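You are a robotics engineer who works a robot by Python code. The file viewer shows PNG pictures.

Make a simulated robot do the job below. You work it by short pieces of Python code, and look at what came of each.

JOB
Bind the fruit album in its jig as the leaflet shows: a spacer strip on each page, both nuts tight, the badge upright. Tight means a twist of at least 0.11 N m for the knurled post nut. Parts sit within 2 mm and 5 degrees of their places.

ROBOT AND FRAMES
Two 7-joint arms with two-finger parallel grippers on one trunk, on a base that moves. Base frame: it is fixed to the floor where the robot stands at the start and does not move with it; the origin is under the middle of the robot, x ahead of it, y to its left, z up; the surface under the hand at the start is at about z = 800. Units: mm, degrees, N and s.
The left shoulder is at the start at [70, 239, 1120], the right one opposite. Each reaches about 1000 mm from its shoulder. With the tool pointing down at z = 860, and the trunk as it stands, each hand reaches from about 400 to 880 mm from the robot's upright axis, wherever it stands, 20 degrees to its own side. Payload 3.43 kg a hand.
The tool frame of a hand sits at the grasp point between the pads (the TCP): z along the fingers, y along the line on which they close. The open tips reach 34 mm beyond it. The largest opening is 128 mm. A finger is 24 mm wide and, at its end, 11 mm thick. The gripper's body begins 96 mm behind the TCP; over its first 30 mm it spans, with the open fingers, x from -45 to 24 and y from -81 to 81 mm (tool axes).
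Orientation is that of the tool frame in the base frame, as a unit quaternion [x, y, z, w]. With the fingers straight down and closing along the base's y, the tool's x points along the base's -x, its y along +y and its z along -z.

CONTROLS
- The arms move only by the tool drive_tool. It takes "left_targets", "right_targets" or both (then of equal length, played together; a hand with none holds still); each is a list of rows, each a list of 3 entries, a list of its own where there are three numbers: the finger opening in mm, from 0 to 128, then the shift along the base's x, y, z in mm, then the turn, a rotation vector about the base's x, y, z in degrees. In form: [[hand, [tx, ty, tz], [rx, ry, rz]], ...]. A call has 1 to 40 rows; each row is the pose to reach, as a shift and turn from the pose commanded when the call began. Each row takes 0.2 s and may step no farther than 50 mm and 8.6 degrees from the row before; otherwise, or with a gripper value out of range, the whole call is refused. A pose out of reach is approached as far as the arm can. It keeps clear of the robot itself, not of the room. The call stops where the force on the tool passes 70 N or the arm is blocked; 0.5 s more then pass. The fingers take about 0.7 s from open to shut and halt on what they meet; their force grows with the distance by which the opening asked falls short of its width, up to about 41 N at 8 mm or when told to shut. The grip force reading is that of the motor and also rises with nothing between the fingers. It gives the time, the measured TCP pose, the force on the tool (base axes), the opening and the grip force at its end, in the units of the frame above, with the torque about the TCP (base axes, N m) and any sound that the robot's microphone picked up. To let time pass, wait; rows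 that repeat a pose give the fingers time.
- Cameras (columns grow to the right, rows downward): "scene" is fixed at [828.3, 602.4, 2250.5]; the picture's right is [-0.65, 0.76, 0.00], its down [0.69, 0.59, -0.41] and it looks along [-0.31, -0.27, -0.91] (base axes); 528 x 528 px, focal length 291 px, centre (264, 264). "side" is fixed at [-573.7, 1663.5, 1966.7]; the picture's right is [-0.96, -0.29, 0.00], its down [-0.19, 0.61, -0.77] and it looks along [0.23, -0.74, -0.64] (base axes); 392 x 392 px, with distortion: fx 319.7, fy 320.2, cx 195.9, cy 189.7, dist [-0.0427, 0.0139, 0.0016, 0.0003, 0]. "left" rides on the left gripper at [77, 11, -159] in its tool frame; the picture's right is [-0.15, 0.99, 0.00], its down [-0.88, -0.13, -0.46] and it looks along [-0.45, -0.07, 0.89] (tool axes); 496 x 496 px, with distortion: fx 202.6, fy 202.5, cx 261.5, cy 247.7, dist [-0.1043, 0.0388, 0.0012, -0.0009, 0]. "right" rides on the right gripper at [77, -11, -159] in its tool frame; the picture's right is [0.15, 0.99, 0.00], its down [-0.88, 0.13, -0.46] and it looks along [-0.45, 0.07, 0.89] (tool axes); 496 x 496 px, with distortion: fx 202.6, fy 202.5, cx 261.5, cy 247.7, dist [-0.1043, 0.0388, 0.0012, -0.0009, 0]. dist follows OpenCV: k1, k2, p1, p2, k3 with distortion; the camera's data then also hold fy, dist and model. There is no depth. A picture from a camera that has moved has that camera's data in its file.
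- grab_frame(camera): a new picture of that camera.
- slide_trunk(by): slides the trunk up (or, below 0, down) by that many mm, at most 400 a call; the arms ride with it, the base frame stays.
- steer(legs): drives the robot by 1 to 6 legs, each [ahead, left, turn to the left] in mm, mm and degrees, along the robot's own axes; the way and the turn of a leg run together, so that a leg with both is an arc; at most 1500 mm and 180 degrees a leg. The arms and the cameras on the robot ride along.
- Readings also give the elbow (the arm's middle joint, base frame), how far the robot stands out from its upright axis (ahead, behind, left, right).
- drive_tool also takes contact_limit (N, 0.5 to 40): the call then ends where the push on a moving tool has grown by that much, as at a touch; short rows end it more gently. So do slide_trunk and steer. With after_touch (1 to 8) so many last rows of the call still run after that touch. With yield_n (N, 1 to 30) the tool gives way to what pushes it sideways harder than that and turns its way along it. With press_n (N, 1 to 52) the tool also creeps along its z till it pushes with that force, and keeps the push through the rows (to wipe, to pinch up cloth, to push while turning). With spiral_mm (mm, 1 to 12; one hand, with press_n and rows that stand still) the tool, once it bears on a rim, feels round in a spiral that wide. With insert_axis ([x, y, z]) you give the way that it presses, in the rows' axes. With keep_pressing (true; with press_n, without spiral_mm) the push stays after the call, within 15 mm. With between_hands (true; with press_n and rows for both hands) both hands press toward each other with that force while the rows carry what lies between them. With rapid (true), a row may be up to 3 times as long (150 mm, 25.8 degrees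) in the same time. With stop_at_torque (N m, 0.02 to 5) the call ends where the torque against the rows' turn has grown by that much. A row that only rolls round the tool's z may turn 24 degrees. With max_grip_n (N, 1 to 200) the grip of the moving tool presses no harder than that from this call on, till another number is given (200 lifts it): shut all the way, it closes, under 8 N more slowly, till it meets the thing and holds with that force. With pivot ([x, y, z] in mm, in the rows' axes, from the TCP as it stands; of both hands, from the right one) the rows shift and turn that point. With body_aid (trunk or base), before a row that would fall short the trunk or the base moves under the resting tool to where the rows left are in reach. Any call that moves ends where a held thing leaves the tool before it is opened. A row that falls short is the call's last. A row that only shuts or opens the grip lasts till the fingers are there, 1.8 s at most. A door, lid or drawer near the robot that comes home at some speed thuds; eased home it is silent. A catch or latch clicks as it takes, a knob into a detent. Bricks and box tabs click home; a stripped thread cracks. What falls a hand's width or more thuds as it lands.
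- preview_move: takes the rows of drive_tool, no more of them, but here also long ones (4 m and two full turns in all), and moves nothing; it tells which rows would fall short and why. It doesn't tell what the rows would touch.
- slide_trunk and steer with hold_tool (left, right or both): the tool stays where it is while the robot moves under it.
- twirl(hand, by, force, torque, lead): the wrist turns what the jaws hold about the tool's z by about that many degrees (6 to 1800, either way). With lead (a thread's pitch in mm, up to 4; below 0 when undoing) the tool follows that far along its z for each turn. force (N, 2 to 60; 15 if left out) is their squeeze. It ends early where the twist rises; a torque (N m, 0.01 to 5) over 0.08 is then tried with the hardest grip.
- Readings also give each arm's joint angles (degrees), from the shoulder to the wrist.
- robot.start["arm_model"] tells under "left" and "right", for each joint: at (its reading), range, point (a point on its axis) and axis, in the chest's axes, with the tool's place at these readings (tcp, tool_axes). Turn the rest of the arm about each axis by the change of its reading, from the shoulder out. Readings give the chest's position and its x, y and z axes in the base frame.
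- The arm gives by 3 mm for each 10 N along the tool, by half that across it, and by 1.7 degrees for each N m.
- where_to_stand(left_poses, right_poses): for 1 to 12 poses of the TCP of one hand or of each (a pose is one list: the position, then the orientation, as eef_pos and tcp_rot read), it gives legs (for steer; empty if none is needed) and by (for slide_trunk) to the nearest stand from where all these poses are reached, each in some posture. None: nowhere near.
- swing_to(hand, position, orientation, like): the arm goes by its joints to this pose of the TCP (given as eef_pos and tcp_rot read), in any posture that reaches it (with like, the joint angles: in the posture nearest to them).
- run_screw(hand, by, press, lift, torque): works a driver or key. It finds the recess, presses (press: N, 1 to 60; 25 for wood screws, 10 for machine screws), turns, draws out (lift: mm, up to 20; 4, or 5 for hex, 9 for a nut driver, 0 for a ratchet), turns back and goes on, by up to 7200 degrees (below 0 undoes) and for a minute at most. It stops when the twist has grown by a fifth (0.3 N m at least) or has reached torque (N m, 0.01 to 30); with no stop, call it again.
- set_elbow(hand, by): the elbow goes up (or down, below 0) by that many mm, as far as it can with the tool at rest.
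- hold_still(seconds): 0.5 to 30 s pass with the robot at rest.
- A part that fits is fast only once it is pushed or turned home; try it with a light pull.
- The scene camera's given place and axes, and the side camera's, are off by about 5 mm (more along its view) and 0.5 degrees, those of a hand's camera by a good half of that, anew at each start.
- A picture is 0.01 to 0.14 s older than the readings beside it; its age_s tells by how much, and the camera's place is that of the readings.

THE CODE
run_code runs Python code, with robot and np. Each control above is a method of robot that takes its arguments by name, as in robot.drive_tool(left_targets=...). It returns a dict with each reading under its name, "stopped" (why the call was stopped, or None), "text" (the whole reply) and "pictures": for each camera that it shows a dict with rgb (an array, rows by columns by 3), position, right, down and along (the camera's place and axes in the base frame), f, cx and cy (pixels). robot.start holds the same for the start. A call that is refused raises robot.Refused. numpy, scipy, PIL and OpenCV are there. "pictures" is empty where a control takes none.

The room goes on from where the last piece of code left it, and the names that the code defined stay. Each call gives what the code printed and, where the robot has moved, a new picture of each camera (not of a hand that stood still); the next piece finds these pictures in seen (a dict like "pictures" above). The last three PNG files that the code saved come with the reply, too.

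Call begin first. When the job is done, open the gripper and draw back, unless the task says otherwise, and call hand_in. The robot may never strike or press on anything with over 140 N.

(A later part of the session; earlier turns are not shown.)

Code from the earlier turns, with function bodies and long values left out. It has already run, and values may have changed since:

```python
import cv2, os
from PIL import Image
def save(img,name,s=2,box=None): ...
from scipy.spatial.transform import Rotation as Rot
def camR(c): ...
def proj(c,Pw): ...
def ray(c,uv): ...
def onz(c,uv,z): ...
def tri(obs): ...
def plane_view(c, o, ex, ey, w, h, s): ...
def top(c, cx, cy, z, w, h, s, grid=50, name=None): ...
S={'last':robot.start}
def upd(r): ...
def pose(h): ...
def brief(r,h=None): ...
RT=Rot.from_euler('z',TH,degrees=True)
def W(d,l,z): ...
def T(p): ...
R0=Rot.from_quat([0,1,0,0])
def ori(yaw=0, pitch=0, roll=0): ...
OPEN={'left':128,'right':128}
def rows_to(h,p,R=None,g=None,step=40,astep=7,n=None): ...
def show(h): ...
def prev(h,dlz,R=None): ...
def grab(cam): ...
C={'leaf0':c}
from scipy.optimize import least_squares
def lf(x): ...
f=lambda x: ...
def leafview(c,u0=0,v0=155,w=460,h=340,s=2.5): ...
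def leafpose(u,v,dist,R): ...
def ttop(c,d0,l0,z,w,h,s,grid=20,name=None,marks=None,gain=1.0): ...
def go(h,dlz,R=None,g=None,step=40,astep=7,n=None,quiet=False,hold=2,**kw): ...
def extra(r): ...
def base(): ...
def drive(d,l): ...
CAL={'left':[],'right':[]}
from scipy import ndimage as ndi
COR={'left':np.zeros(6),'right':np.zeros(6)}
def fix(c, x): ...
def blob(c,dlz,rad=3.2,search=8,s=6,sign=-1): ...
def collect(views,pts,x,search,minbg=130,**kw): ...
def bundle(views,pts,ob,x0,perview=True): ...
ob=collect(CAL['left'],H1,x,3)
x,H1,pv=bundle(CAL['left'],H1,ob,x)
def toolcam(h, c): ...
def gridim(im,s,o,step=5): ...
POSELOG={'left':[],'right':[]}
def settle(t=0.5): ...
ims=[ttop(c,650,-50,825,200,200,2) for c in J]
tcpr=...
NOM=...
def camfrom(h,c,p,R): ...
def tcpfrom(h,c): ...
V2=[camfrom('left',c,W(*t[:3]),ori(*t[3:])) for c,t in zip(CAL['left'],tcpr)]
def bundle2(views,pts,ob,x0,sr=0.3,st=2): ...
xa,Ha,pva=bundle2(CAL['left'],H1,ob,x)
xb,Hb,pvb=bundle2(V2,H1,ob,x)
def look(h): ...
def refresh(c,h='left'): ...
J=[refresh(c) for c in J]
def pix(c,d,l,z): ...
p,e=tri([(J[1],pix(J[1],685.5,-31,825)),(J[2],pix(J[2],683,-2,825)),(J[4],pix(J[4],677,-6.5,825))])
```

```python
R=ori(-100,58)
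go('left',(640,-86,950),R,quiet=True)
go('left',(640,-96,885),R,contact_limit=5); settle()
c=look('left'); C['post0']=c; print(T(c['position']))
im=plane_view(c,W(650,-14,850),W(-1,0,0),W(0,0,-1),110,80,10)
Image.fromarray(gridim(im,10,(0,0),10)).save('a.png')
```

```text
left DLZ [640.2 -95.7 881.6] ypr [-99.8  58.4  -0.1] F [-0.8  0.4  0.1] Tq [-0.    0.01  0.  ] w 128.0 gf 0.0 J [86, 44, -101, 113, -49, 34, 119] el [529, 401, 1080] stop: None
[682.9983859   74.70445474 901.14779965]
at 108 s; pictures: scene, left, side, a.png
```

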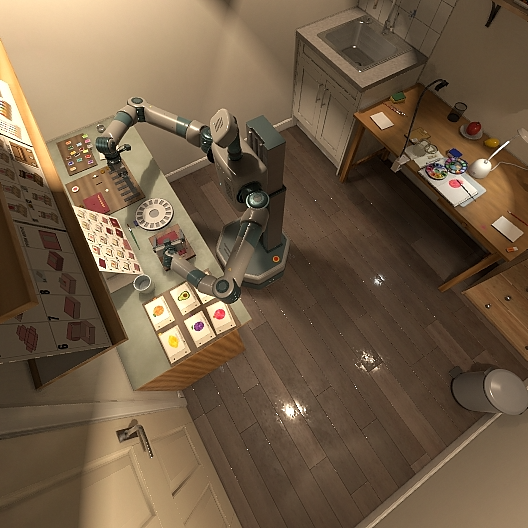

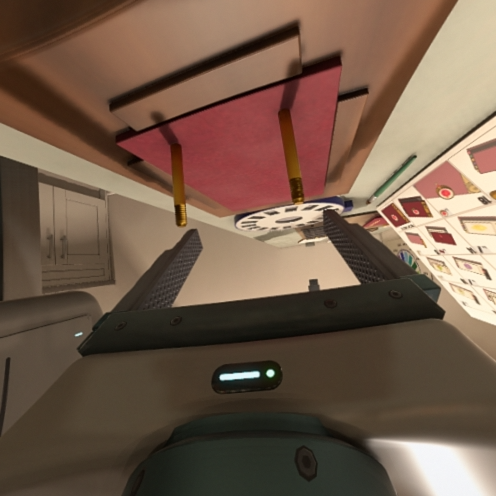

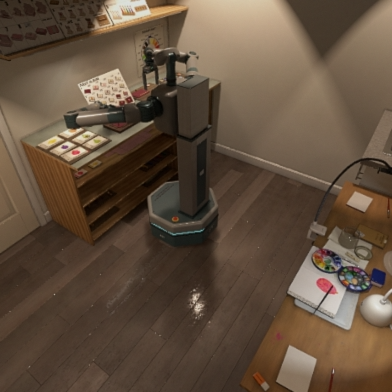

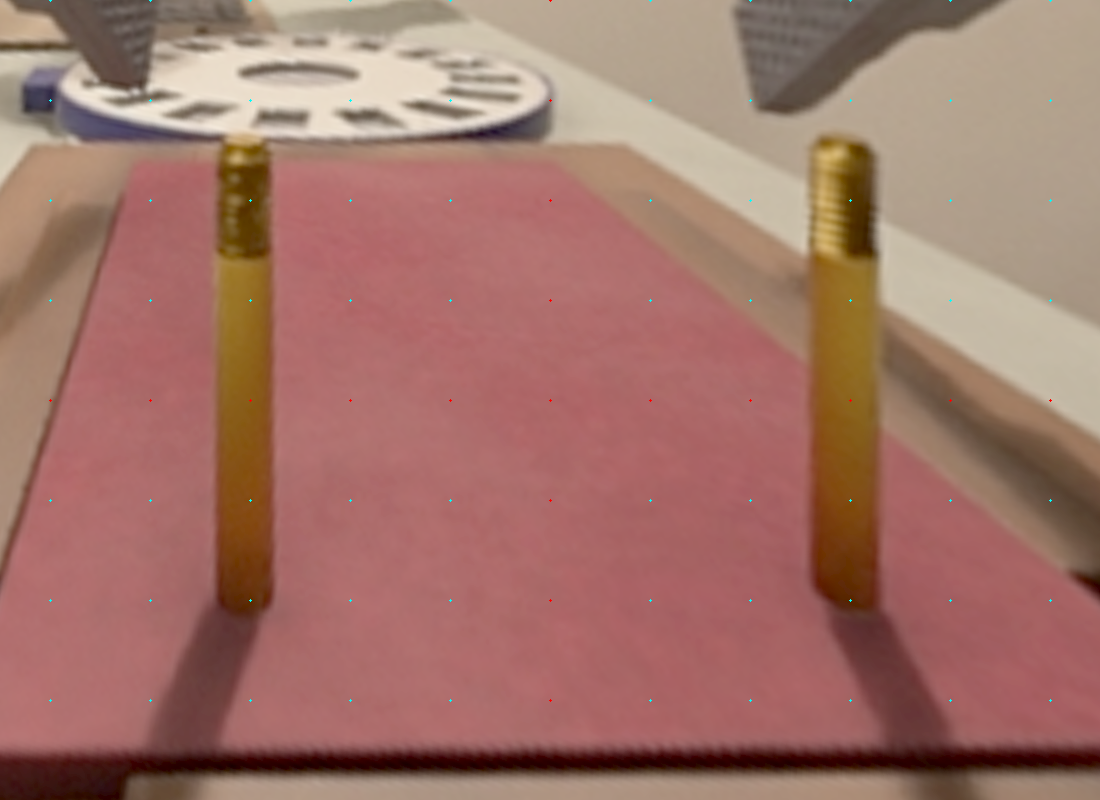

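```python
go('left',(640,-86,950),R,quiet=True)
go('left',(650,-60,940),ori(-100,0),quiet=True)
for dlz,o in [((650,-75,918),(-95,0)),((650,-160,918),(-100,0)),((650,-40,918),(180,0)),((650,-150,918),(135,0)),((650,-20,918),(90,0)),((650,-20,918),(45,0)),((650,-14,918),(0,0)),((720,-14,918),(0,0)),((720,-140,918),(0,0))]:
    go('left',dlz,ori(*o),quiet=True); settle(); J.append(look('left'))
show('left')
def samp(c,Pd):
    uv=proj(c,RT.apply(Pd.reshape(-1,3))).astype(np.float32).reshape(1,-1,2)
    im=c.setdefault('f32',c['rgb'].astype(np.float32))
    out=np.concatenate([cv2.remap(im,uv[:,i:i+30000,0],uv[:,i:i+30000,1],cv2.INTER_CUBIC,borderValue=(-1000,)*3) for i in range(0,uv.shape[1],30000)],1)
    return out.reshape(Pd.shape)
def edge_pts(c,a,b,n,rng=3.0,seg=8,minc=12):
    # a,b ends (table frame), n outward normal; returns pixel, inner colour, outer colour
    a,b,n=map(lambda v:np.asarray(v,float),(a,b,n)); Ln=np.linalg.norm(b-a); t=(b-a)/Ln
    out=[]; o=np.arange(-rng-3.5,rng+3.51,0.1)
    for s0 in np.arange(seg/2,Ln-seg/2+0.01,seg):
        ss=s0+np.linspace(-seg/2,seg/2,9)
        Pd=a+ss[:,None,None]*t+o[None,:,None]*n
        v=samp(c,Pd)
        if v.min()<-100: continue
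        v=v.mean(0)
        k=22
        dv=v[2*k:]-v[:-2*k]; mag=np.linalg.norm(dv,axis=1); oo=o[k:-k]
        g=np.linalg.norm(ndi.gaussian_filter1d(v,8,axis=0,order=1),axis=1)[k:-k]
        i=np.argmax((g*mag)*(abs(oo)<=rng))+k
        ci=v[max(i-34,0):i-20].mean(0); co=v[i+20:i+34].mean(0); d=co-ci
        if np.linalg.norm(d)<minc: continue
        pr=(v-ci)@d/(d@d); pr=np.clip(pr,0,1)
        e=o[i+20]-pr[i-20:i+20].sum()*0.1-0.05
        out.append((proj(c,RT.apply(a+s0*t+e*n))[0],ci,co,e))
    return out
def rect_edges(d0,l0,yaw,hd,hl,z,trim=4):
    Rz=Rot.from_euler('z',yaw,degrees=True); o=np.array([d0,l0,z]); ed=Rz.apply([1,0,0]); el=Rz.apply([0,1,0])
    return [(o+ed*hd-el*(hl-trim),o+ed*hd+el*(hl-trim),ed),(o-ed*hd-el*(hl-trim),o-ed*hd+el*(hl-trim),-ed),(o+el*hl-ed*(hd-trim),o+el*hl+ed*(hd-trim),el),(o-el*hl-ed*(hd-trim),o-el*hl+ed*(hd-trim),-el)]
c=J[6]
for a,b,n in rect_edges(649.5,-77.5,0.2,88,113,824):
    for uv,ci,co,e in edge_pts(c,a,b,n,seg=24): print(uv.round(),ci.round(),co.round(),round(e,2))
    print()
for a,b,n in rect_edges(649.5,-78,0.2,55,80,831):
    for uv,ci,co,e in edge_pts(c,a,b,n,seg=24): print(uv.round(),ci.round(),co.round(),round(e,2))
    print()
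```

```text
left DLZ [ 720.8 -140.7  917.2] ypr [ 0. -0.  0.] F [-0.6  0.8 -0.5] Tq [ 0.02 -0.   -0.03] w 128.0 gf 0.0 J [101, 12, -98, 92, -79, 84, -101] el [616, 182, 1186] stop: None
[336. 261.] [128.  94.  71.] [174. 161. 135.] 2.42
[332. 247.] [143. 104.  81.] [94. 74. 59.] -1.29
[329. 233.] [75. 59. 49.] [56. 48. 42.] -3.84
[332. 215.] [63. 52. 43.] [83. 74. 62.] 3.32
[330. 198.] [139. 102.  77.] [171. 158. 133.] 2.61
[328. 179.] [96. 64. 44.] [169. 157. 133.] 2.34
[326. 159.] [97. 66. 47.] [122. 112.  92.] 2.87
[323. 138.] [97. 68. 50.] [101.  91.  74.] 3.04
[321. 115.] [96. 68. 51.] [107.  96.  78.] 2.98

[221. 285.] [135. 100.  75.] [159. 144. 120.] 1.41
[216. 273.] [136. 101.  76.] [154. 139. 115.] 1.33
[210. 259.] [138. 102.  78.] [151. 138. 114.] 1.25
[204. 245.] [141. 105.  80.] [134. 121. 102.] 1.07
[196. 230.] [126.  99.  76.] [93. 83. 70.] 3.9
[191. 213.] [125.  88.  65.] [145. 132. 108.] 0.96
[184. 196.] [120.  84.  61.] [144. 131. 107.] 0.89
[177. 177.] [116.  80.  58.] [146. 133. 110.] 0.78
[169. 157.] [110.  73.  51.] [153. 139. 115.] 0.59

[175. 134.] [117.  77.  53.] [111. 100.  81.] 3.44
[195. 128.] [70. 42. 25.] [87. 78. 62.] 3.14
[215. 122.] [67. 41. 25.] [84. 76. 61.] 3.01
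[236. 115.] [74. 49. 34.] [86. 77. 63.] 3.12
[257. 109.] [75. 52. 38.] [86. 78. 63.] 3.23
[278. 103.] [90. 62. 46.] [86. 78. 63.] 3.37
[300.  97.] [90. 67. 53.] [95. 86. 70.] 3.46

[235. 291.] [138. 104.  80.] [159. 143. 119.] 0.15
[249. 288.] [133. 103.  81.] [156. 143. 119.] 0.13
[264. 285.] [142. 110.  86.] [141. 129. 106.] 0.35
[279. 282.] [132. 103.  82.] [147. 133. 112.] -0.19
[294. 279.] [142. 108.  84.] [153. 138. 116.] 0.1
[309. 275.] [129.  99.  77.] [166. 150. 127.] -0.1
[325. 272.] [137. 102.  76.] [180. 165. 139.] -0.15

[312. 249.] [134.  62.  60.] [131. 100.  82.] 0.91
[310. 233.] [122.  56.  53.] [137. 105.  85.] 1.88
[307. 217.] [122.  58.  54.] [136. 103.  83.] 1.92
[304. 199.] [122.  60.  56.] [136. 103.  83.] 1.99
[301. 180.] [124.  59.  56.] [134. 100.  81.] 1.98
[298. 159.] [114.  54.  50.] [113.  84.  67.] 1.93

[236. 266.] [129.  65.  60.] [145. 110.  88.] -0.93
[230. 252.] [120.  56.  52.] [148. 113.  90.] -0.19
[225. 236.] [121.  59.  54.] [145. 110.  88.] -0.17
[219. 220.] [118.  55.  50.] [138. 104.  82.] -0.14
[214. 201.] [130.  56.  56.] [98. 62. 49.] -2.7
[207. 183.] [110.  46.  46.] [55. 30. 20.] -2.39

[211. 158.] [75. 28. 29.] [48. 27. 17.] 0.62
[231. 153.] [77. 30. 30.] [53. 29. 18.] 0.53
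[252. 147.] [74. 30. 30.] [46. 25. 15.] 0.84
[273. 141.] [80. 36. 34.] [57. 34. 23.] 0.74

[248. 271.] [128.  64.  59.] [143. 109.  89.] -2.51
[264. 268.] [126.  62.  57.] [153. 117.  94.] -1.94
[281. 265.] [128.  65.  60.] [138. 106.  87.] -1.97
[297. 261.] [128.  60.  56.] [143. 107.  86.] -2.41
at 132 s; pictures: scene, left, side
```

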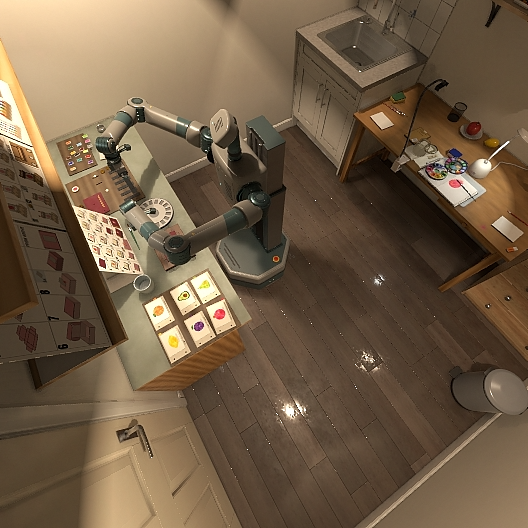

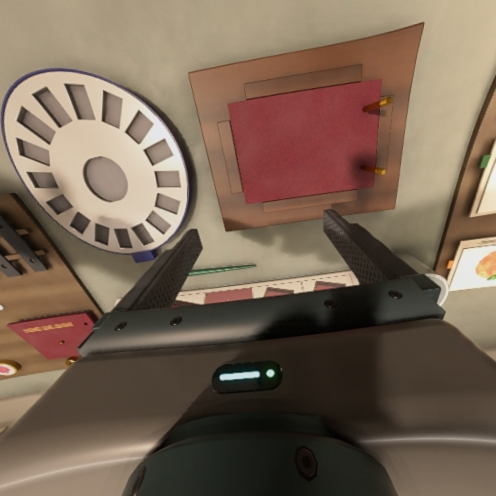

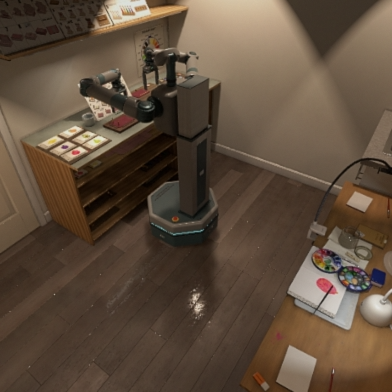

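```python
def edge_pts(c,a,b,n,qi,qo,rng=3.0,seg=8):
    a,b,n=map(lambda v:np.asarray(v,float),(a,b,n)); Ln=np.linalg.norm(b-a); t=(b-a)/Ln
    out=[]; o=np.arange(-rng-4.5,rng+4.51,0.1)
    S0=np.arange(seg/2,Ln-seg/2+0.01,seg)
    if len(S0)==0: return out
    ss=S0[:,None]+np.linspace(-seg/2,seg/2,9)[None]
    V=samp(c,a+ss[:,:,None,None]*t+o[None,None,:,None]*n)
    for s0,v in zip(S0,V):
        if v.min()<-100: continue
        v=v.mean(0); q=(v[:,0]-v[:,1])/(v[:,0]+v[:,1]+1e-3)
        g=ndi.gaussian_filter1d(q,8,order=1)*np.sign(np.mean(qo)-np.mean(qi))
        i=np.argmax(np.where(abs(o)<=rng,g,-1))
        ci=v[i-40:i-25].mean(0); co=v[i+25:i+40].mean(0)
        a1=(ci[0]-ci[1])/(ci[0]+ci[1]); a2=(co[0]-co[1])/(co[0]+co[1])
        if not(qi[0]<a1<qi[1] and qo[0]<a2<qo[1]) or abs(a1-a2)<0.05 or co[1]<45 or ci[0]<45: continue
        # unmix into inner and outer colour
        ab=v[i-25:i+25]@np.linalg.pinv(np.stack([ci,co],0))
        pr=0.5*(ab[:,0]+1-ab[:,1])
        e=o[i-25]+np.clip(pr,-0.2,1.2).sum()*0.1-0.05
        out.append(proj(c,RT.apply(a+s0*t+e*n))[0])
    return out
QB,QT,QC=(0.11,0.3),(0.0,0.09),(0.3,0.5)
def jig_edges(m,cover=True):
    # m: d,l,yaw,hd,hl,z of the board; then of the cover
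    E=[(a,b,n,QB,QT) for a,b,n in rect_edges(*m[:6])]
    if cover: E+=[(a,b,n,QC,(0.08,0.29)) for a,b,n in rect_edges(*m[6:12])]
    return E
def measure(c,E,rng):
    cp=T(c['position']); out=[]
    for k,(a,b,n,qi,qo) in enumerate(E):
        if (cp-a)@n>(3 if k<4 else 25): continue   # side face would show
        u=edge_pts(c,a,b,n,qi,qo,rng)
        if u: out.append((k,np.array(u)))
    return out
def eres(c,E,ms):
    return np.concatenate([(RT.inv().apply(onz(c,u,E[k][0][2]))-E[k][0])@E[k][2] for k,u in ms]) if ms else np.zeros(0)
SIG=np.array([.05,.05,.05,.55,.55,.55])
def fitjig(views,m0,pv0,rng):
    E=jig_edges(m0); MS=[measure(fix(c,p),E,rng) for c,p in zip(views,pv0)]
    n=len(m0)
    def f(v):
        E=jig_edges(v[:n]); pv=v[n:].reshape(-1,6)
        return np.concatenate([eres(fix(c,p),E,ms)/0.2 for c,p,ms in zip(views,pv,MS)]+[(pv/SIG).ravel()])
    s=least_squares(f,np.concatenate([m0,pv0.ravel()]),loss='cauchy',f_scale=2,x_scale='jac')
    N=len(s.fun)-pv0.size
    print('m',s.x[:n].round(2),'mad',(0.2*1.48*np.median(abs(s.fun[:N]))).round(3),N,'pv',s.x[n:].reshape(-1,6).std(0).round(2))
    return s.x[:n],s.x[n:].reshape(-1,6),MS
m=np.array([650,-77,0.2,89.5,114.5,824,650,-78,0.2,55,80,831]); pvj=np.zeros((len(J),6))
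for rng in (4,2,1.5): m,pvj,MS=fitjig(J,m,pvj,rng)
print(pvj.round(2))
```

```text
m [ 6.55750e+02 -4.22300e+01  1.20000e-01  9.30000e-01  1.19000e+00
  1.10877e+03  6.55750e+02 -4.22300e+01  2.10000e-01  5.80000e-01
  8.30000e-01  1.10883e+03] mad 0.003 2082 pv [ 0.    0.    0.   31.95 42.19 22.32]
numpy/_core/fromnumeric.py:3860: RuntimeWarning: Mean of empty slice.
  return _methods._mean(a, axis=axis, dtype=dtype,
numpy/_core/_methods.py:144: RuntimeWarning: invalid value encountered in scalar divide
  ret = ret.dtype.type(ret / rcount)
m [ 6.55750e+02 -4.22300e+01  1.20000e-01  9.30000e-01  1.19000e+00
  1.10877e+03  6.55750e+02 -4.22300e+01  2.10000e-01  5.80000e-01
  8.30000e-01  1.10883e+03] mad nan 0 pv [0.   0.   0.   0.61 0.48 0.65]
m [ 6.55750e+02 -4.22300e+01  1.20000e-01  9.30000e-01  1.19000e+00
  1.10877e+03  6.55750e+02 -4.22300e+01  2.10000e-01  5.80000e-01
  8.30000e-01  1.10883e+03] mad nan 0 pv [0. 0. 0. 0. 0. 0.]
[[-0.  0.  0.  0.  0. -0.]
 [ 0.  0.  0. -0.  0.  0.]
 [ 0.  0. -0. -0. -0. -0.]
 [-0. -0.  0. -0. -0. -0.]
 [ 0.  0.  0. -0.  0. -0.]
 [-0. -0.  0. -0. -0. -0.]
 [-0. -0. -0. -0. -0. -0.]
 [ 0. -0.  0. -0. -0.  0.]
 [-0.  0.  0.  0.  0.  0.]
 [-0.  0. -0.  0.  0. -0.]
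 [-0.  0. -0. -0.  0. -0.]
 [-0.  0. -0.  0. -0.  0.]
 [-0.  0. -0.  0. -0. -0.]
 [-0.  0. -0. -0. -0.  0.]
 [-0.  0.  0. -0. -0.  0.]]
at 132 s; pictures: none, as the robot has not moved
```

```python
np.set_printoptions(suppress=True,linewidth=160)
def rob(r,k=2.): return np.sign(r)*k*np.sqrt(np.log1p((r/k)**2))
def eres(c,E,ms):
    return np.concatenate([(RT.inv().apply(onz(c,u,E[k][0][2]))-E[k][0])@E[k][2]*250/(c['position'][2]-E[k][0][2]) for k,u in ms]) if ms else np.zeros(0)
def fitjig(views,m0,pv0,rng):
    E=jig_edges(m0); MS=[measure(fix(c,p),E,rng) for c,p in zip(views,pv0)]
    n=len(m0)
    def f(v):
        E=jig_edges(v[:n]); pv=v[n:].reshape(-1,6)
        return np.concatenate([0.4*rob(eres(fix(c,p),E,ms)/0.2) for c,p,ms in zip(views,pv,MS)]+[(pv/SIG).ravel()])
    s=least_squares(f,np.concatenate([m0,pv0.ravel()]),x_scale='jac')
    N=len(s.fun)-pv0.size
    print('m',s.x[:n].round(2),'mad',(0.5*1.48*np.median(abs(s.fun[:N]))).round(3),N,'pv',s.x[n:].reshape(-1,6).std(0).round(2))
    return s.x[:n],s.x[n:].reshape(-1,6),MS
m=np.array([650,-77,0.2,89.5,114.5,824,650,-78,0.2,55,80,831]); pvj=np.zeros((len(J),6))
for rng in (4,2,1.5): m,pvj,MS=fitjig(J,m,pvj,rng)
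print(pvj.round(2))
E=jig_edges(m)
for c,p,ms in zip(J,pvj,MS):
    print(' '.join('%d:%5.2f(%2d)'%(k,np.median(eres(fix(c,p),E,[(k,u)])),len(u)) for k,u in ms))
```

```text
m [650.19 -76.35   0.14  90.03 115.2  822.66 650.25 -76.43   0.22  55.63  80.44 829.09] mad 0.216 2082 pv [0.02 0.02 0.02 0.38 0.29 0.54]
m [650.17 -76.43   0.14  90.17 115.37 822.26 650.23 -76.5    0.22  55.72  80.56 828.72] mad 0.213 2074 pv [0.02 0.02 0.02 0.39 0.27 0.53]
m [650.17 -76.43   0.14  90.16 115.36 822.28 650.23 -76.5    0.22  55.71  80.56 828.74] mad 0.216 2076 pv [0.02 0.02 0.02 0.39 0.27 0.53]
[[ 0.   -0.    0.01 -0.38 -0.02 -0.88]
 [ 0.05 -0.05  0.01 -1.01 -0.79  0.88]
 [ 0.01  0.01  0.    0.2  -0.42 -0.5 ]
 [-0.   -0.01  0.02 -0.05  0.08 -0.6 ]
 [-0.   -0.02  0.01 -0.06 -0.24 -0.16]
 [-0.02 -0.01  0.02 -0.17  0.02 -0.41]
 [-0.01  0.02 -0.02 -0.15  0.06 -0.25]
 [ 0.02 -0.02 -0.02 -0.63 -0.21 -0.59]
 [ 0.01 -0.   -0.01  0.02 -0.16 -0.03]
 [ 0.01 -0.04  0.02 -0.79 -0.14 -0.33]
 [-0.01 -0.02  0.02 -0.68 -0.04  0.17]
 [ 0.01 -0.01 -0.01 -0.55 -0.15 -0.72]
 [-0.03 -0.   -0.01 -1.12 -0.03  0.69]
 [-0.01  0.02 -0.03 -0.66 -0.54  0.7 ]
 [ 0.01 -0.   -0.02 -0.09 -0.75  0.3 ]]
0: 0.05(27) 1: 0.02(27) 2:-0.36(21) 3:-0.19(21) 4: 0.10(19) 5: 0.16(13) 6: 0.21( 2) 7:-0.02(12)
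0: 0.05(25) 1: 0.02(25) 4: 0.14(19) 5: 0.07(19) 7: 0.07(12)
0:-0.04(27) 1:-0.08(27) 2: 0.08(21) 3:-0.05(21) 4:-0.00(19) 5:-0.04(13) 6:-0.34(11) 7: 0.19(12)
0: 0.30(27) 1: 0.05(25) 2:-0.20(21) 3:-0.16(15) 4: 0.06(13) 5: 0.05(19) 6: 0.04( 6) 7:-0.03(10)
0:-0.05(27) 1:-0.08(20) 2: 0.03(21) 3: 0.06(21) 4:-0.05(19) 5: 0.05(16) 6: 0.16( 8) 7: 0.04(12)
0:-0.14(27) 1:-0.04(24) 2:-0.02(21) 3: 0.07(20) 4: 0.10(19) 5: 0.02(19) 6: 0.26( 8) 7: 0.07(12)
0: 0.10(21) 1: 0.10(27) 2:-0.21(21) 3:-0.07(21) 4: 0.13(19) 5: 0.16(14) 6: 0.08( 1) 7:-0.06(12)
0: 0.00(25) 1:-0.00(27) 2:-0.04(13) 3: 0.01(20) 4: 0.03(17) 5:-0.05(12) 6:-0.13(10) 7: 0.07(12)
0: 0.36(27) 1: 0.07(22) 2:-0.12(21) 3:-0.08(17) 4:-0.25(19) 5: 0.03(15) 6: 0.06( 8) 7: 0.01( 9)
0:-0.07(27) 1:-0.13(20) 2: 1.13( 6) 4: 0.31( 8) 5: 0.18(18) 6:-0.21( 7)
0: 0.05(27) 1:-0.18(24) 2:-0.01(21) 3: 0.07(21) 4:-0.11(19) 5: 0.18(19) 6: 0.06(10) 7:-0.01(12)
0: 0.07(24) 1: 0.21(27) 2:-0.16(21) 3:-0.08(21) 4: 0.01(18) 5:-0.02(19) 6: 0.19(11) 7:-0.03(12)
0:-0.06(22) 1: 0.07(27) 2: 0.28(21) 3: 0.11(17) 4:-0.22(13) 5:-0.34(19) 6: 0.09(12) 7: 0.12(10)
0:-0.19(24) 1:-0.01(27) 2: 0.45(21) 3: 0.18(21) 4: 0.04(19) 5:-0.10(19) 6:-0.11(12) 7: 0.00(12)
0:-0.12(24) 1:-0.09(27) 2: 0.14(21) 3: 0.06(21) 4: 0.01(19) 5:-0.03(19) 6:-0.20(12) 7: 0.14(12)
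at 132 s; pictures: none, as the robot has not moved
```

```python
JM=m.copy()
JF=[fix(c,p) for c,p in zip(J,pvj)]
def mosaic(ims,nc):
    ims=list(ims)
    while len(ims)%nc: ims.append(np.zeros_like(ims[0]))
    return np.vstack([np.hstack(ims[i:i+nc]) for i in range(0,len(ims),nc)])
ims=[]
for d in (620.1,680.1):
    ims+= [ttop(c,d,-13,876,14,14,10,grid=0,marks=[(d,-13,2.5)],gain=1.3) for c in JF]+[np.zeros((140,140,3),np.uint8)]
Image.fromarray(mosaic(ims,8)).save('a.png')
```

```text
at 132 s; pictures: a.png
```

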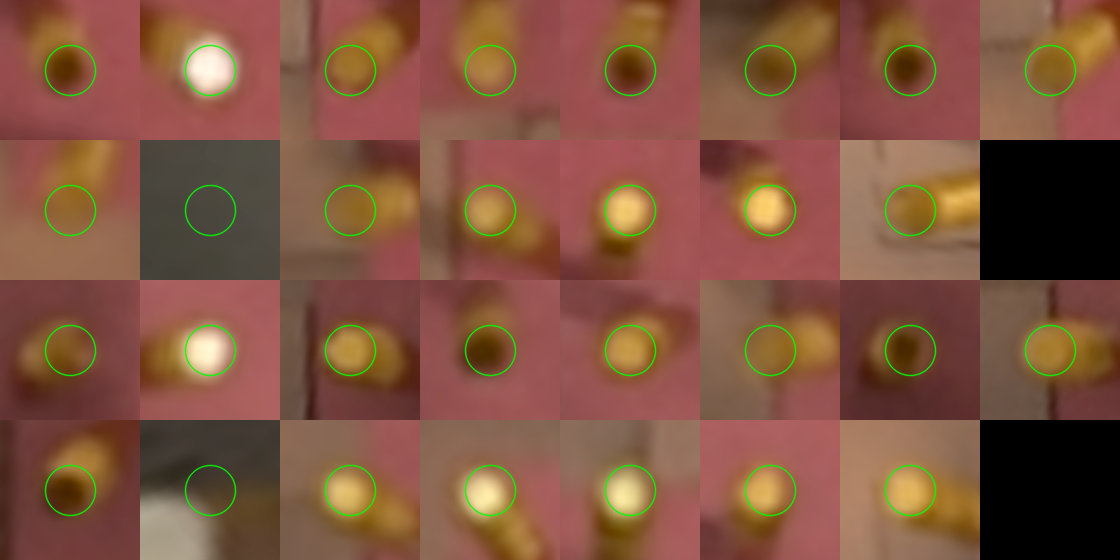

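```python
POST=[]
for d,sel in ((620.1,[(0,-1),(1,1),(4,-1),(6,-1),(11,1),(12,1),(13,1)]),(680.1,[(1,1),(3,-1),(6,-1),(8,-1),(10,1),(11,1),(12,1),(13,1),(14,1),(4,1)])):
    ob_=[]
    for i,sg in sel:
        im=ttop(JF[i],d,-12.6,876,10,10,10,grid=0).astype(float); im=im[...,0]+im[...,1]
        yy,xx=np.mgrid[:100,:100]; rr=np.hypot(xx-50,yy-50)/10
        core=np.median(im[rr<1]); ring=np.median(im[(rr>2.6)&(rr<3.2)])
        w=np.clip(((im-ring)/(core-ring)-0.6)/0.3,0,1)*(rr<2.8)
        cx=(w*xx).sum()/w.sum(); cy=(w*yy).sum()/w.sum()
        ob_.append((JF[i],pix(JF[i],d-(cy-50)/10,-12.6-(cx-50)/10,876)))
    p,e=tri(ob_); print(T(p).round(2),np.array(e).T); POST.append(T(p))
POST=np.array(POST); print(np.linalg.norm(POST[1]-POST[0]),POST.mean(0))
```

```text
[620.15 -12.62 876.01] [[ 0.2 -0.3 -0.3 -0.2 -0.1 -0.1 -0.2]
 [ 0.2 -0.2 -0.2  0.1  0.1  0.  -0.3]]
[679.82 -12.38 875.84] [[-0.2  0.3 -0.2  0.1 -0.  -0.2  0.  -0.2  0.2 -0.2]
 [-0.1 -0.  -0.  -0.5  0.   0.1  0.1 -0.1 -0.1  0.3]]
59.676975002854135 [649.98686731 -12.49998068 875.92308351]
at 132 s; pictures: none, as the robot has not moved
```

```python
POST=np.array([[620.0,-12.6,876],[680.0,-12.4,876]])
def rel(h,d=(0,0,0),rv=(0,0,0),g=None,step=40,astep=7,n=None,hold=2,quiet=False,**kw):
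    if g is not None: OPEN[h]=g
    dp=W(*d); rv=W(*rv)
    if n is None: n=int(max(1,np.ceil(np.linalg.norm(dp)/step),np.ceil(np.linalg.norm(rv)/astep)))
    rows=[[float(OPEN[h]),list(map(float,dp*(i/n))),list(map(float,rv*(i/n)))] for i in range(1,n+1)]
    rows=rows+[rows[-1]]*min(hold,40-len(rows))
    r=upd(robot.drive_tool(**{h+'_targets':rows},**kw))
    if not quiet or r['stopped'] or 'out of reach' in r['text']: show(h); extra(r)
    return r
def loc(c,cover=False,verbose=True):
    E=jig_edges(JM,cover); p=np.zeros(6)
    for rng in (3.5,1.5):
        ms=measure(fix(c,p),E,rng)
        f=lambda v:np.concatenate([0.4*rob(eres(fix(c,v),E,ms)/0.2),v/SIG])
        p=least_squares(f,p).x
    cc=fix(c,p); cc['tcp'],cc['R']=tcp_of(cc)
    if verbose: print(' loc',p.round(2),' '.join('%d:%.2f(%d)'%(k,np.median(eres(cc,E,[(k,u)])),len(u)) for k,u in ms),'tcp',T(cc['tcp']).round(2),ypr(cc['R']).round(2))
    return cc
def ypr(R):
    e=(RT.inv()*R*R0.inv()).as_euler('ZYX',degrees=True); return np.array([e[0],-e[1],e[2]])
def tcp_of(c):
    h=c['h']; x=COR[h]; Rn,pn=NOM[h]
    Rc=Rn*Rot.from_rotvec(x[:3],degrees=True); pc=pn+Rn.apply(x[3:])
    R=Rot.from_matrix(camR(c).T)*Rc.inv(); return c['position']-R.apply(pc),R
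COR['left'][3]-=0.3
go('left',(660,-90,900),ori(0,0),g=40,quiet=True); go('left',(660,-90,872),ori(0,0),quiet=True); settle(); c=loc(look('left'),True)
rel('left',(0,0,-14),n=28,contact_limit=3); r=settle(1); show('left'); print(r['left_mean force'])
c=loc(look('left'),True); C['touch']=c
rel('left',(0,0,5)); settle(); c2=loc(look('left'),True)
```

```text
loc [ 0.    0.02 -0.01  0.04 -0.8   0.63] 0:-0.02(16) 1:0.21(27) 2:0.07(21) 3:0.02(21) 4:-0.44(11) 5:-0.21(19) 6:-0.05(10) 7:0.07(10) tcp [658.86 -90.48 871.43] [ 0.04 -0.15 -0.29]
left DLZ [661.5 -88.9 863. ] ypr [ 0.  -0.1 -0.1] F [0.3 0.3 0.1] Tq [0.02 0.03 0.01] w 40.0 gf 0.0 J [98, 20, -102, 109, -86, 79, -92] el [608, 246, 1159] stop: stopped in row 18 (left hand): the force on the tool changed by as much as was asked; the commanded pose now lies on the row's line, as far along as the tool got
   > stopped in row 18 (left hand): the force on the tool changed by as much as was asked; the commanded pose now lies on the row's line, as far along as the tool got
left DLZ [660.1 -87.4 863.1] ypr [ 0.  -0.1 -0.2] F [ 0.1  0.8 -0.2] Tq [ 0.01 -0.03  0.01] w 40.0 gf 0.0 J [98, 21, -101, 109, -86, 79, -92] el [611, 243, 1160] stop: None
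[0.14, -0.05, 0.07]
 loc [ 0.04  0.   -0.03 -0.33 -0.37 -0.9 ] 0:0.21(16) 1:0.04(27) 2:-0.08(21) 3:-0.08(21) 4:-0.31(10) 5:0.06(19) 6:-0.18(11) 7:-0.06(11) tcp [659.28 -87.26 864.31] [ 0.05 -0.09 -0.29]
left DLZ [659.5 -86.6 870.4] ypr [ 0.  -0.1 -0.2] F [ 0.5 -0.4  0.3] Tq [-0.01  0.02  0.03] w 40.0 gf 0.1 J [98, 21, -101, 109, -85, 80, -92] el [610, 245, 1164] stop: None
 loc [-0.02  0.02 -0.    0.14  0.63  0.52] 0:0.10(16) 1:0.01(27) 2:-0.01(21) 3:0.01(21) 4:-0.24(10) 5:0.03(19) 6:0.08(11) 7:0.02(11) tcp [658.62 -87.21 869.65] [ 0.04 -0.15 -0.31]
at 141 s; pictures: scene, left, side
```

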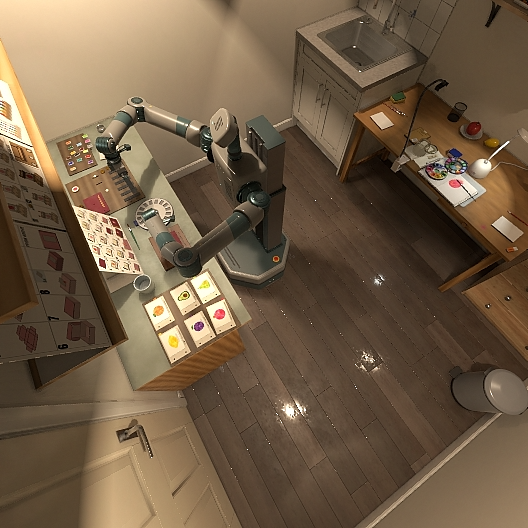

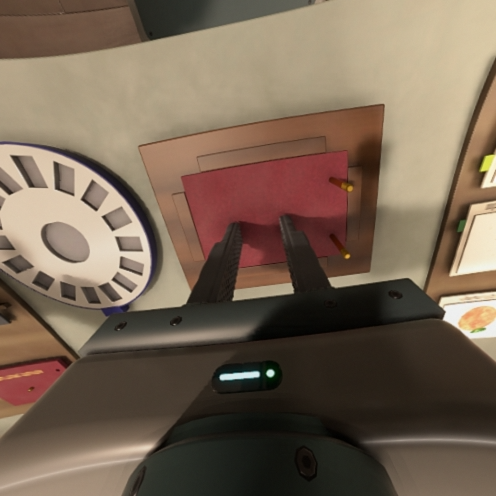

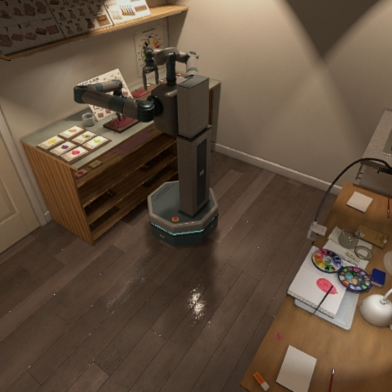

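```python
rel('left',(0,0,60),quiet=True); settle()
def L_(h='left',cover=False,v=False):
    settle(); c=loc(look(h),cover,v); return c
c=L_(cover=True); p0=T(c['tcp']); cum=np.zeros(3); print(p0.round(2))
for d,kw in [((0,0,0),{}),((0,0,-5),{}),((0,0,-5),{}),((0,0,-7),dict(n=14,contact_limit=3)),((0,0,0),{}),((0,0,17),{}),((0,1,0),{}),((0,1,0),{}),((0,-1,0),{}),((0,-1,0),{}),((1,0,0),{}),((1,0,0),{}),((-2,0,0),{}),((0,0,-20),{}),((0,0,20),{}),((0,30,0),{}),((0,-30,0),{})]:
    rel('left',d,quiet=True,**kw); cum+=d
    c=L_(cover=True); r=S['last']
    print(d,'err',(T(c['tcp'])-p0-cum).round(2),'read',(T(r['left_eef_pos'])-p0-cum).round(1),ypr(c['R']).round(2),r['left_joint angles'],r['chest position'])
```

```text
[659.78 -84.47 929.76]
(0, 0, 0) err [-0.01  0.01 -0.04] read [ 1.2 -0.7 -0.4] [ 0.06 -0.13 -0.24] [102.8, 21.5, -97.2, 108.7, -79.4, 83.6, -94.0] [92.2, -151.4, 1109.9]
(0, 0, -5) err [ 0.16 -0.3  -0.55] read [ 1.9 -1.  -1.2] [ 0.05 -0.12 -0.29] [102.4, 21.5, -97.5, 108.7, -80.0, 83.3, -93.9] [92.2, -151.4, 1109.9]
(0, 0, -5) err [ 0.55 -1.05 -1.01] read [ 1.3 -1.2 -0.5] [ 0.02 -0.15 -0.25] [101.9, 21.4, -97.7, 108.7, -80.5, 83.0, -93.7] [92.2, -151.4, 1109.9]
(0, 0, -7) err [-0.43 -3.46 -1.23] read [-0.3 -3.4 -1.5] [ 0.09 -0.1  -0.22] [101.2, 21.0, -98.0, 108.8, -81.3, 82.6, -93.3] [92.2, -151.4, 1109.9]
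(0, 0, 0) err [-0.35 -3.51 -1.29] read [-0.3 -3.4 -1.4] [ 0.09 -0.1  -0.22] [101.2, 21.0, -98.0, 108.8, -81.3, 82.6, -93.3] [92.2, -151.4, 1109.9]
(0, 0, 17) err [-0.14 -3.9  -0.3 ] read [ 0.  -3.2 -0.6] [ 0.05 -0.12 -0.23] [103.2, 21.0, -97.6, 108.4, -79.2, 83.1, -93.8] [92.2, -151.4, 1109.7]
(0, 1, 0) err [-0.22 -4.02 -1.3 ] read [ 0.7 -4.2 -1.1] [-0.   -0.13 -0.18] [103.1, 21.1, -97.7, 108.5, -79.3, 83.1, -93.8] [92.2, -151.4, 1109.7]
(0, 1, 0) err [-0.45 -3.   -1.12] read [ 0.8 -3.1 -1.6] [ 0.07 -0.11 -0.25] [103.1, 21.4, -97.7, 108.7, -79.3, 83.1, -93.9] [92.2, -151.4, 1109.7]
(0, -1, 0) err [ 0.71 -3.    0.08] read [ 1.4 -2.6 -0.2] [ 0.02 -0.18 -0.24] [103.2, 21.2, -97.6, 108.4, -79.2, 83.2, -94.0] [92.2, -151.4, 1109.7]
(0, -1, 0) err [ 0.27 -3.21  0.29] read [ 1.4 -4.5  0.4] [ 0.07 -0.13 -0.27] [103.2, 21.1, -97.6, 108.4, -79.1, 83.2, -93.9] [92.2, -151.4, 1109.7]
(1, 0, 0) err [-0.72 -3.16  0.26] read [ 0.4 -4.4  0.4] [ 0.07 -0.13 -0.27] [103.2, 21.1, -97.6, 108.4, -79.1, 83.2, -93.9] [92.2, -151.4, 1109.7]
(1, 0, 0) err [-0.93 -2.63  0.48] read [ 0.4 -3.7  2.1] [ 0.1  -0.16 -0.27] [103.2, 21.1, -97.6, 108.3, -79.1, 83.3, -94.1] [92.2, -151.4, 1109.7]
(-2, 0, 0) err [-0.86 -3.23 -0.17] read [ 0.7 -3.3 -0.5] [ 0.07 -0.14 -0.25] [103.1, 21.1, -97.6, 108.6, -79.2, 83.2, -93.7] [92.2, -151.4, 1109.7]
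(0, 0, -20) err [-1.18 -3.32 -1.  ] read [ 0.3 -3.7 -1.6] [ 0.01 -0.15 -0.27] [101.4, 21.0, -98.5, 109.0, -81.3, 82.1, -93.2] [92.3, -151.4, 1109.6]
(0, 0, 20) err [-1.9  -2.88 -1.83] read [-0.2 -3.5 -2.2] [ 0.02 -0.12 -0.24] [102.8, 21.2, -97.3, 108.8, -79.5, 83.4, -93.5] [92.2, -151.4, 1109.7]
(0, 30, 0) err [-1.99 -2.73 -0.63] read [-1.4 -3.8 -1.4] [ 0.07 -0.07 -0.27] [103.4, 25.2, -98.1, 111.1, -79.4, 83.2, -95.3] [92.2, -151.3, 1110.0]
(0, -30, 0) err [ 0.75 -3.51 -0.12] read [ 1.9 -5.2  0.1] [ 0.04 -0.14 -0.26] [103.0, 21.0, -97.5, 108.3, -79.3, 83.3, -93.9] [92.2, -152.2, 1110.3]
at 167 s; pictures: scene, left, side
```

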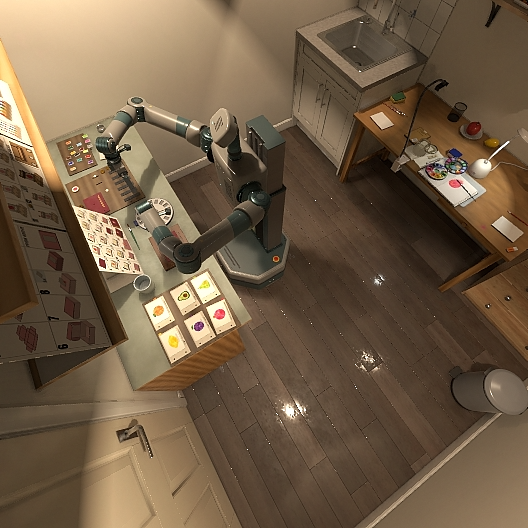

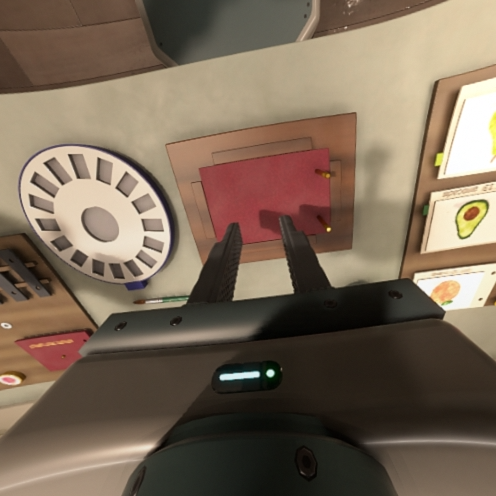

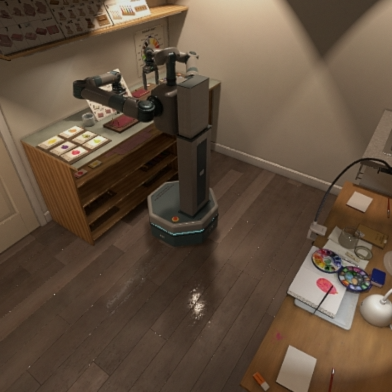

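```python
go('left',(650,-75,950),ori(90,0),g=100,quiet=True)
go('left',(650,-75,950),ori(180,0),quiet=True)
go('left',(650,-75,950),ori(-90,0))
def trunk(by,h='left',quiet=True,**kw):
    r=upd(robot.slide_trunk(by=float(by),**kw))
    if not quiet or r['stopped']: show(h); extra(r)
    return r
c=L_(cover=True); p0=T(c['tcp']); cum=np.zeros(3); print(p0.round(2))
for d,kw in [(-3,{}),(-3,{}),(-25,{}),(31,{}),(-4,dict(contact_limit=3)),(-27,dict(contact_limit=3)),(31,{}),(-1,{}),(-1,{})]:
    t0=S['last']['time_s']; trunk(d,**kw); cum[2]+=d; t1=S['last']['time_s']
    c=L_(cover=True); r=S['last']
    print(d,round(t1-t0,1),'err',(T(c['tcp'])-p0-cum).round(2),ypr(c['R']).round(2),r['left_joint angles'],r['chest position'])
show('right')
```

```text
left DLZ [648.8 -74.7 950.9] ypr [-90.2  -0.1   0.2] F [ 0.7 -0.7 -0.8] Tq [-0.01 -0.    0.01] w 100.5 gf 0.0 J [128, 14, -126, 111, -60, 58, 166] el [546, 203, 1352] stop: None
[648.63 -74.   950.35]
-3 0.7 err [0.56 0.23 0.08] [-90.23  -0.13   0.13] [127.6, 14.4, -126.3, 111.2, -60.0, 57.5, 165.8] [93.4, -152.3, 1109.7]
-3 0.7 err [-0.22  0.61  0.12] [-90.23  -0.09   0.15] [128.0, 14.2, -126.7, 111.3, -59.7, 57.1, 165.6] [93.3, -150.8, 1105.0]
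-25 1.1 err [0.07 0.74 0.24] [-90.31  -0.08   0.16] [128.2, 14.2, -126.7, 111.2, -59.4, 57.2, 165.4] [92.7, -151.5, 1080.2]
31 1.2 err [ 0.52  0.77 -0.16] [-90.26  -0.04   0.14] [128.1, 14.3, -126.6, 111.2, -59.4, 57.2, 165.4] [92.2, -150.3, 1110.7]
-4 1.1 err [-0.11  0.55  0.39] [-90.25  -0.08   0.12] [128.0, 14.3, -126.5, 111.3, -59.7, 57.2, 165.7] [93.2, -150.9, 1108.6]
-27 2.4 err [-0.28  0.29  0.22] [-90.31  -0.12   0.11] [128.0, 14.2, -126.7, 111.3, -59.6, 57.1, 165.6] [92.7, -151.2, 1081.1]
31 1.1 err [0.08 0.47 0.37] [-90.3   -0.12   0.16] [128.4, 14.3, -126.6, 111.2, -59.2, 57.4, 165.3] [92.8, -151.2, 1108.4]
-1 0.8 err [0.28 0.22 0.46] [-90.27  -0.07   0.12] [128.3, 14.2, -126.6, 111.1, -59.2, 57.3, 165.3] [92.8, -151.2, 1108.4]
-1 0.9 err [0.47 0.81 0.18] [-90.33  -0.07   0.16] [128.2, 14.2, -126.7, 111.2, -59.4, 57.2, 165.3] [92.8, -151.2, 1108.4]
right DLZ [ 677.4 -467.2  992.9] ypr [-0.3  0.1  0. ] F [ 0.8 -0.1 -0.2] Tq [-0.02 -0.03  0.02] w 128.2 gf 0.1 J [102, 59, -87, 110, -80, 100, -128] el [442, -703, 1165] stop: None
at 192 s; pictures: scene, left, side
```

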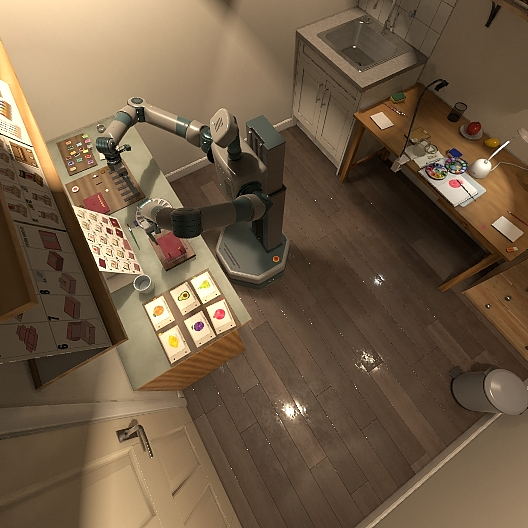

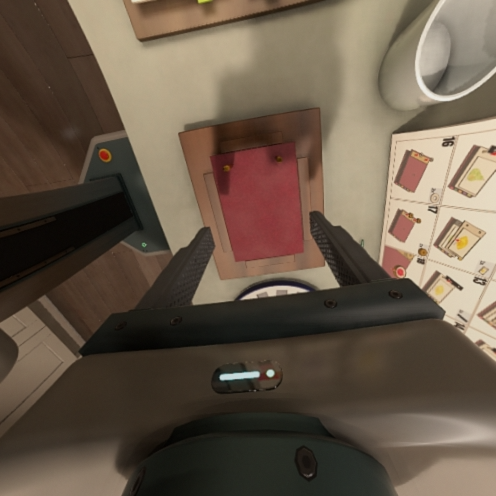

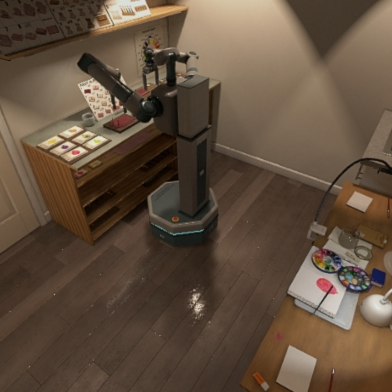

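```python
drive(125,-220)
go('left',(650,-75,950),ori(-90,0))
c=L_(cover=True); p0=T(c['tcp']); cum=np.zeros(3); print(p0.round(2))
for d,kw in [((0,0,-1),dict(n=4)),((0,0,-3),dict(n=6)),((0,0,-3),dict(n=1)),((0,0,-20),dict(n=8)),((0,0,27),dict(n=8)),((0.5,0,0),dict(n=2)),((0.5,0,0),dict(n=2)),((0,.5,0),dict(n=2)),((0,.5,0),dict(n=2)),((-1,-1,0),dict(n=2)),((0,0,-4),dict(n=4,contact_limit=3)),((0,0,-20),dict(n=4,contact_limit=3)),((0,0,24),dict(n=4))]:
    rel('left',d,quiet=True,**kw); cum+=d
    c=L_(cover=True); r=S['last']
    print(d,'err',(T(c['tcp'])-p0-cum).round(2),ypr(c['R']).round(2),r['left_joint angles'],r['chest position'])
```

```text
base [ 122.8 -219.8    0.4] None
left DLZ [650.8 -79.6 946.9] ypr [-89.9   0.1   0.2] F [-0.5 -0.2  0.2] Tq [-0.02  0.04 -0.01] w 100.5 gf 0.1 J [130, 26, -132, 116, -63, 59, 159] el [509, 188, 1343] stop: None
[650.1  -77.68 947.42]
(0, 0, -1) err [-0.22  3.09  1.85] [-89.96   0.08   0.18] [130.1, 26.6, -131.6, 115.8, -63.4, 58.9, 158.4] [54.9, -249.7, 1108.7]
(0, 0, -3) err [-0.7   2.99  1.58] [-89.96   0.11   0.17] [129.8, 26.5, -131.8, 116.0, -63.7, 58.5, 158.7] [54.9, -249.7, 1108.7]
(0, 0, -3) err [-0.58  2.6   2.79] [-89.94   0.08   0.18] [129.7, 26.5, -131.9, 116.0, -63.9, 58.3, 158.9] [54.9, -249.7, 1108.7]
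(0, 0, -20) err [-0.42  3.93  2.26] [-89.95   0.1    0.24] [127.9, 26.1, -133.0, 116.5, -66.3, 56.4, 160.2] [54.9, -249.7, 1108.7]
(0, 0, 27) err [-1.81  2.5   1.76] [-89.98   0.1    0.2 ] [130.1, 26.7, -131.3, 116.1, -63.4, 59.1, 158.7] [54.8, -249.7, 1108.7]
(0.5, 0, 0) err [-2.47  3.3   2.25] [-89.96  -0.02   0.21] [130.2, 26.9, -131.4, 116.1, -63.4, 59.1, 158.6] [54.8, -249.7, 1108.7]
(0.5, 0, 0) err [-1.37  3.48  1.51] [-89.96   0.03   0.2 ] [130.0, 26.8, -131.4, 115.9, -63.5, 59.1, 158.5] [54.9, -249.7, 1108.7]
(0, 0.5, 0) err [-0.59  3.44  1.95] [-89.96   0.05   0.22] [130.0, 26.9, -131.4, 115.7, -63.4, 59.2, 158.3] [54.9, -249.7, 1108.7]
(0, 0.5, 0) err [-1.26  3.3   2.16] [-89.96   0.09   0.21] [130.1, 26.9, -131.4, 115.8, -63.4, 59.2, 158.4] [54.8, -249.6, 1108.7]
(-1, -1, 0) err [-0.7   3.05  2.62] [-89.98   0.03   0.27] [130.1, 26.8, -131.3, 115.8, -63.3, 59.2, 158.5] [54.8, -249.7, 1108.7]
(0, 0, -4) err [-0.62  4.1   3.08] [-89.95   0.1    0.23] [129.8, 26.8, -131.5, 116.0, -63.8, 58.9, 158.6] [54.9, -249.7, 1108.7]
(0, 0, -20) err [-1.31  2.97  2.38] [-89.98   0.08   0.21] [128.1, 26.2, -132.6, 116.6, -66.1, 56.8, 160.2] [54.9, -249.7, 1108.7]
(0, 0, 24) err [-0.97  3.4   3.15] [-89.99   0.06   0.27] [130.0, 27.0, -131.1, 115.9, -63.4, 59.5, 158.5] [54.9, -249.6, 1108.7]
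at 218 s; pictures: scene, right, side
```

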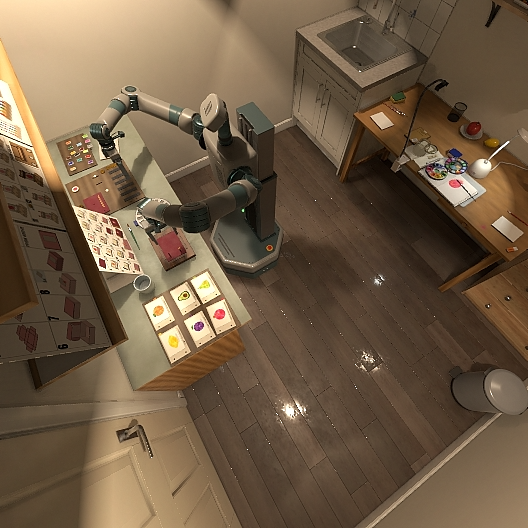

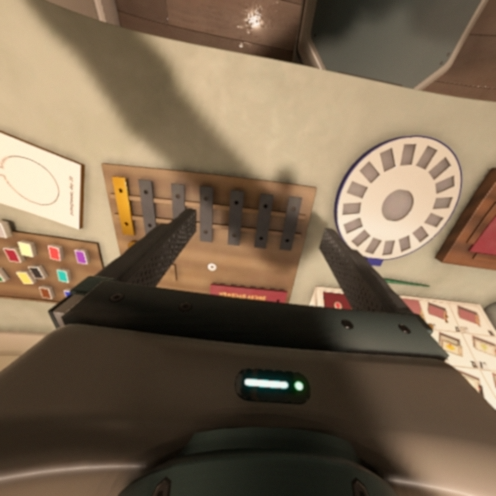

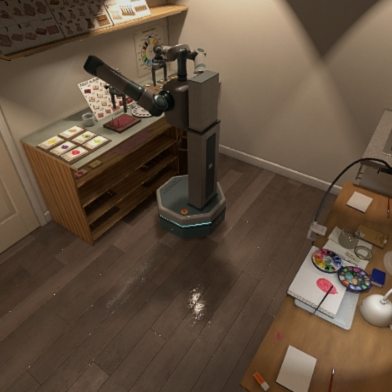

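```python
CF=[fix(c,xa+p) for c,p in zip(CAL['left'],pva)]
c=fix(C['pg1'],COR['left'])
a=gridim(plane_view(c,W(551.7,230,810),W(0,-1,0),W(0,0,-1),200,40,6),6,(0,0),5)
b=gridim(plane_view(c,W(650,157.5,810),W(-1,0,0),W(0,0,-1),200,40,6),6,(0,0),5)
Image.fromarray(np.vstack([a,b])).save('a.png')
ttop(CF[10],660,330,817,340,130,3.5,grid=10,name='b.png')
p,e=tri([(c,(69,106.5)),(CF[2],pix(CF[2],541,141,806))]);print(T(p),e)
def prof(c,a,b,n=None):
    a,b=np.array(a,float),np.array(b,float); n=int(np.linalg.norm(b-a)*10)
    Pd=a+(b-a)*np.linspace(0,1,n+1)[:,None]; return Pd,samp(c,Pd)
for i in (0,1,2,5,8,11):
    out=[]
    for d0 in (551.7,651.7):
        Pd,v=prof(CF[i],(d0-4,290,817),(d0+4,290,817)); v=v[:,1]; h=(v[:10].mean()+v[-10:].mean())/2
        out.append(Pd[np.argmin(abs(v-h)),0])
    print(i,np.round(out,1))
```

```text
[541.21208731 139.68340707 802.82357495] [array([0.4, 0. ]), array([-0.2, -0.1])]
0 [552.  651.6]
1 [551.6 651.7]
2 [552.  651.9]
5 [551.8 651.6]
8 [551.5 651.5]
11 [551.8 651.8]
at 218 s; pictures: a.png, b.png
```

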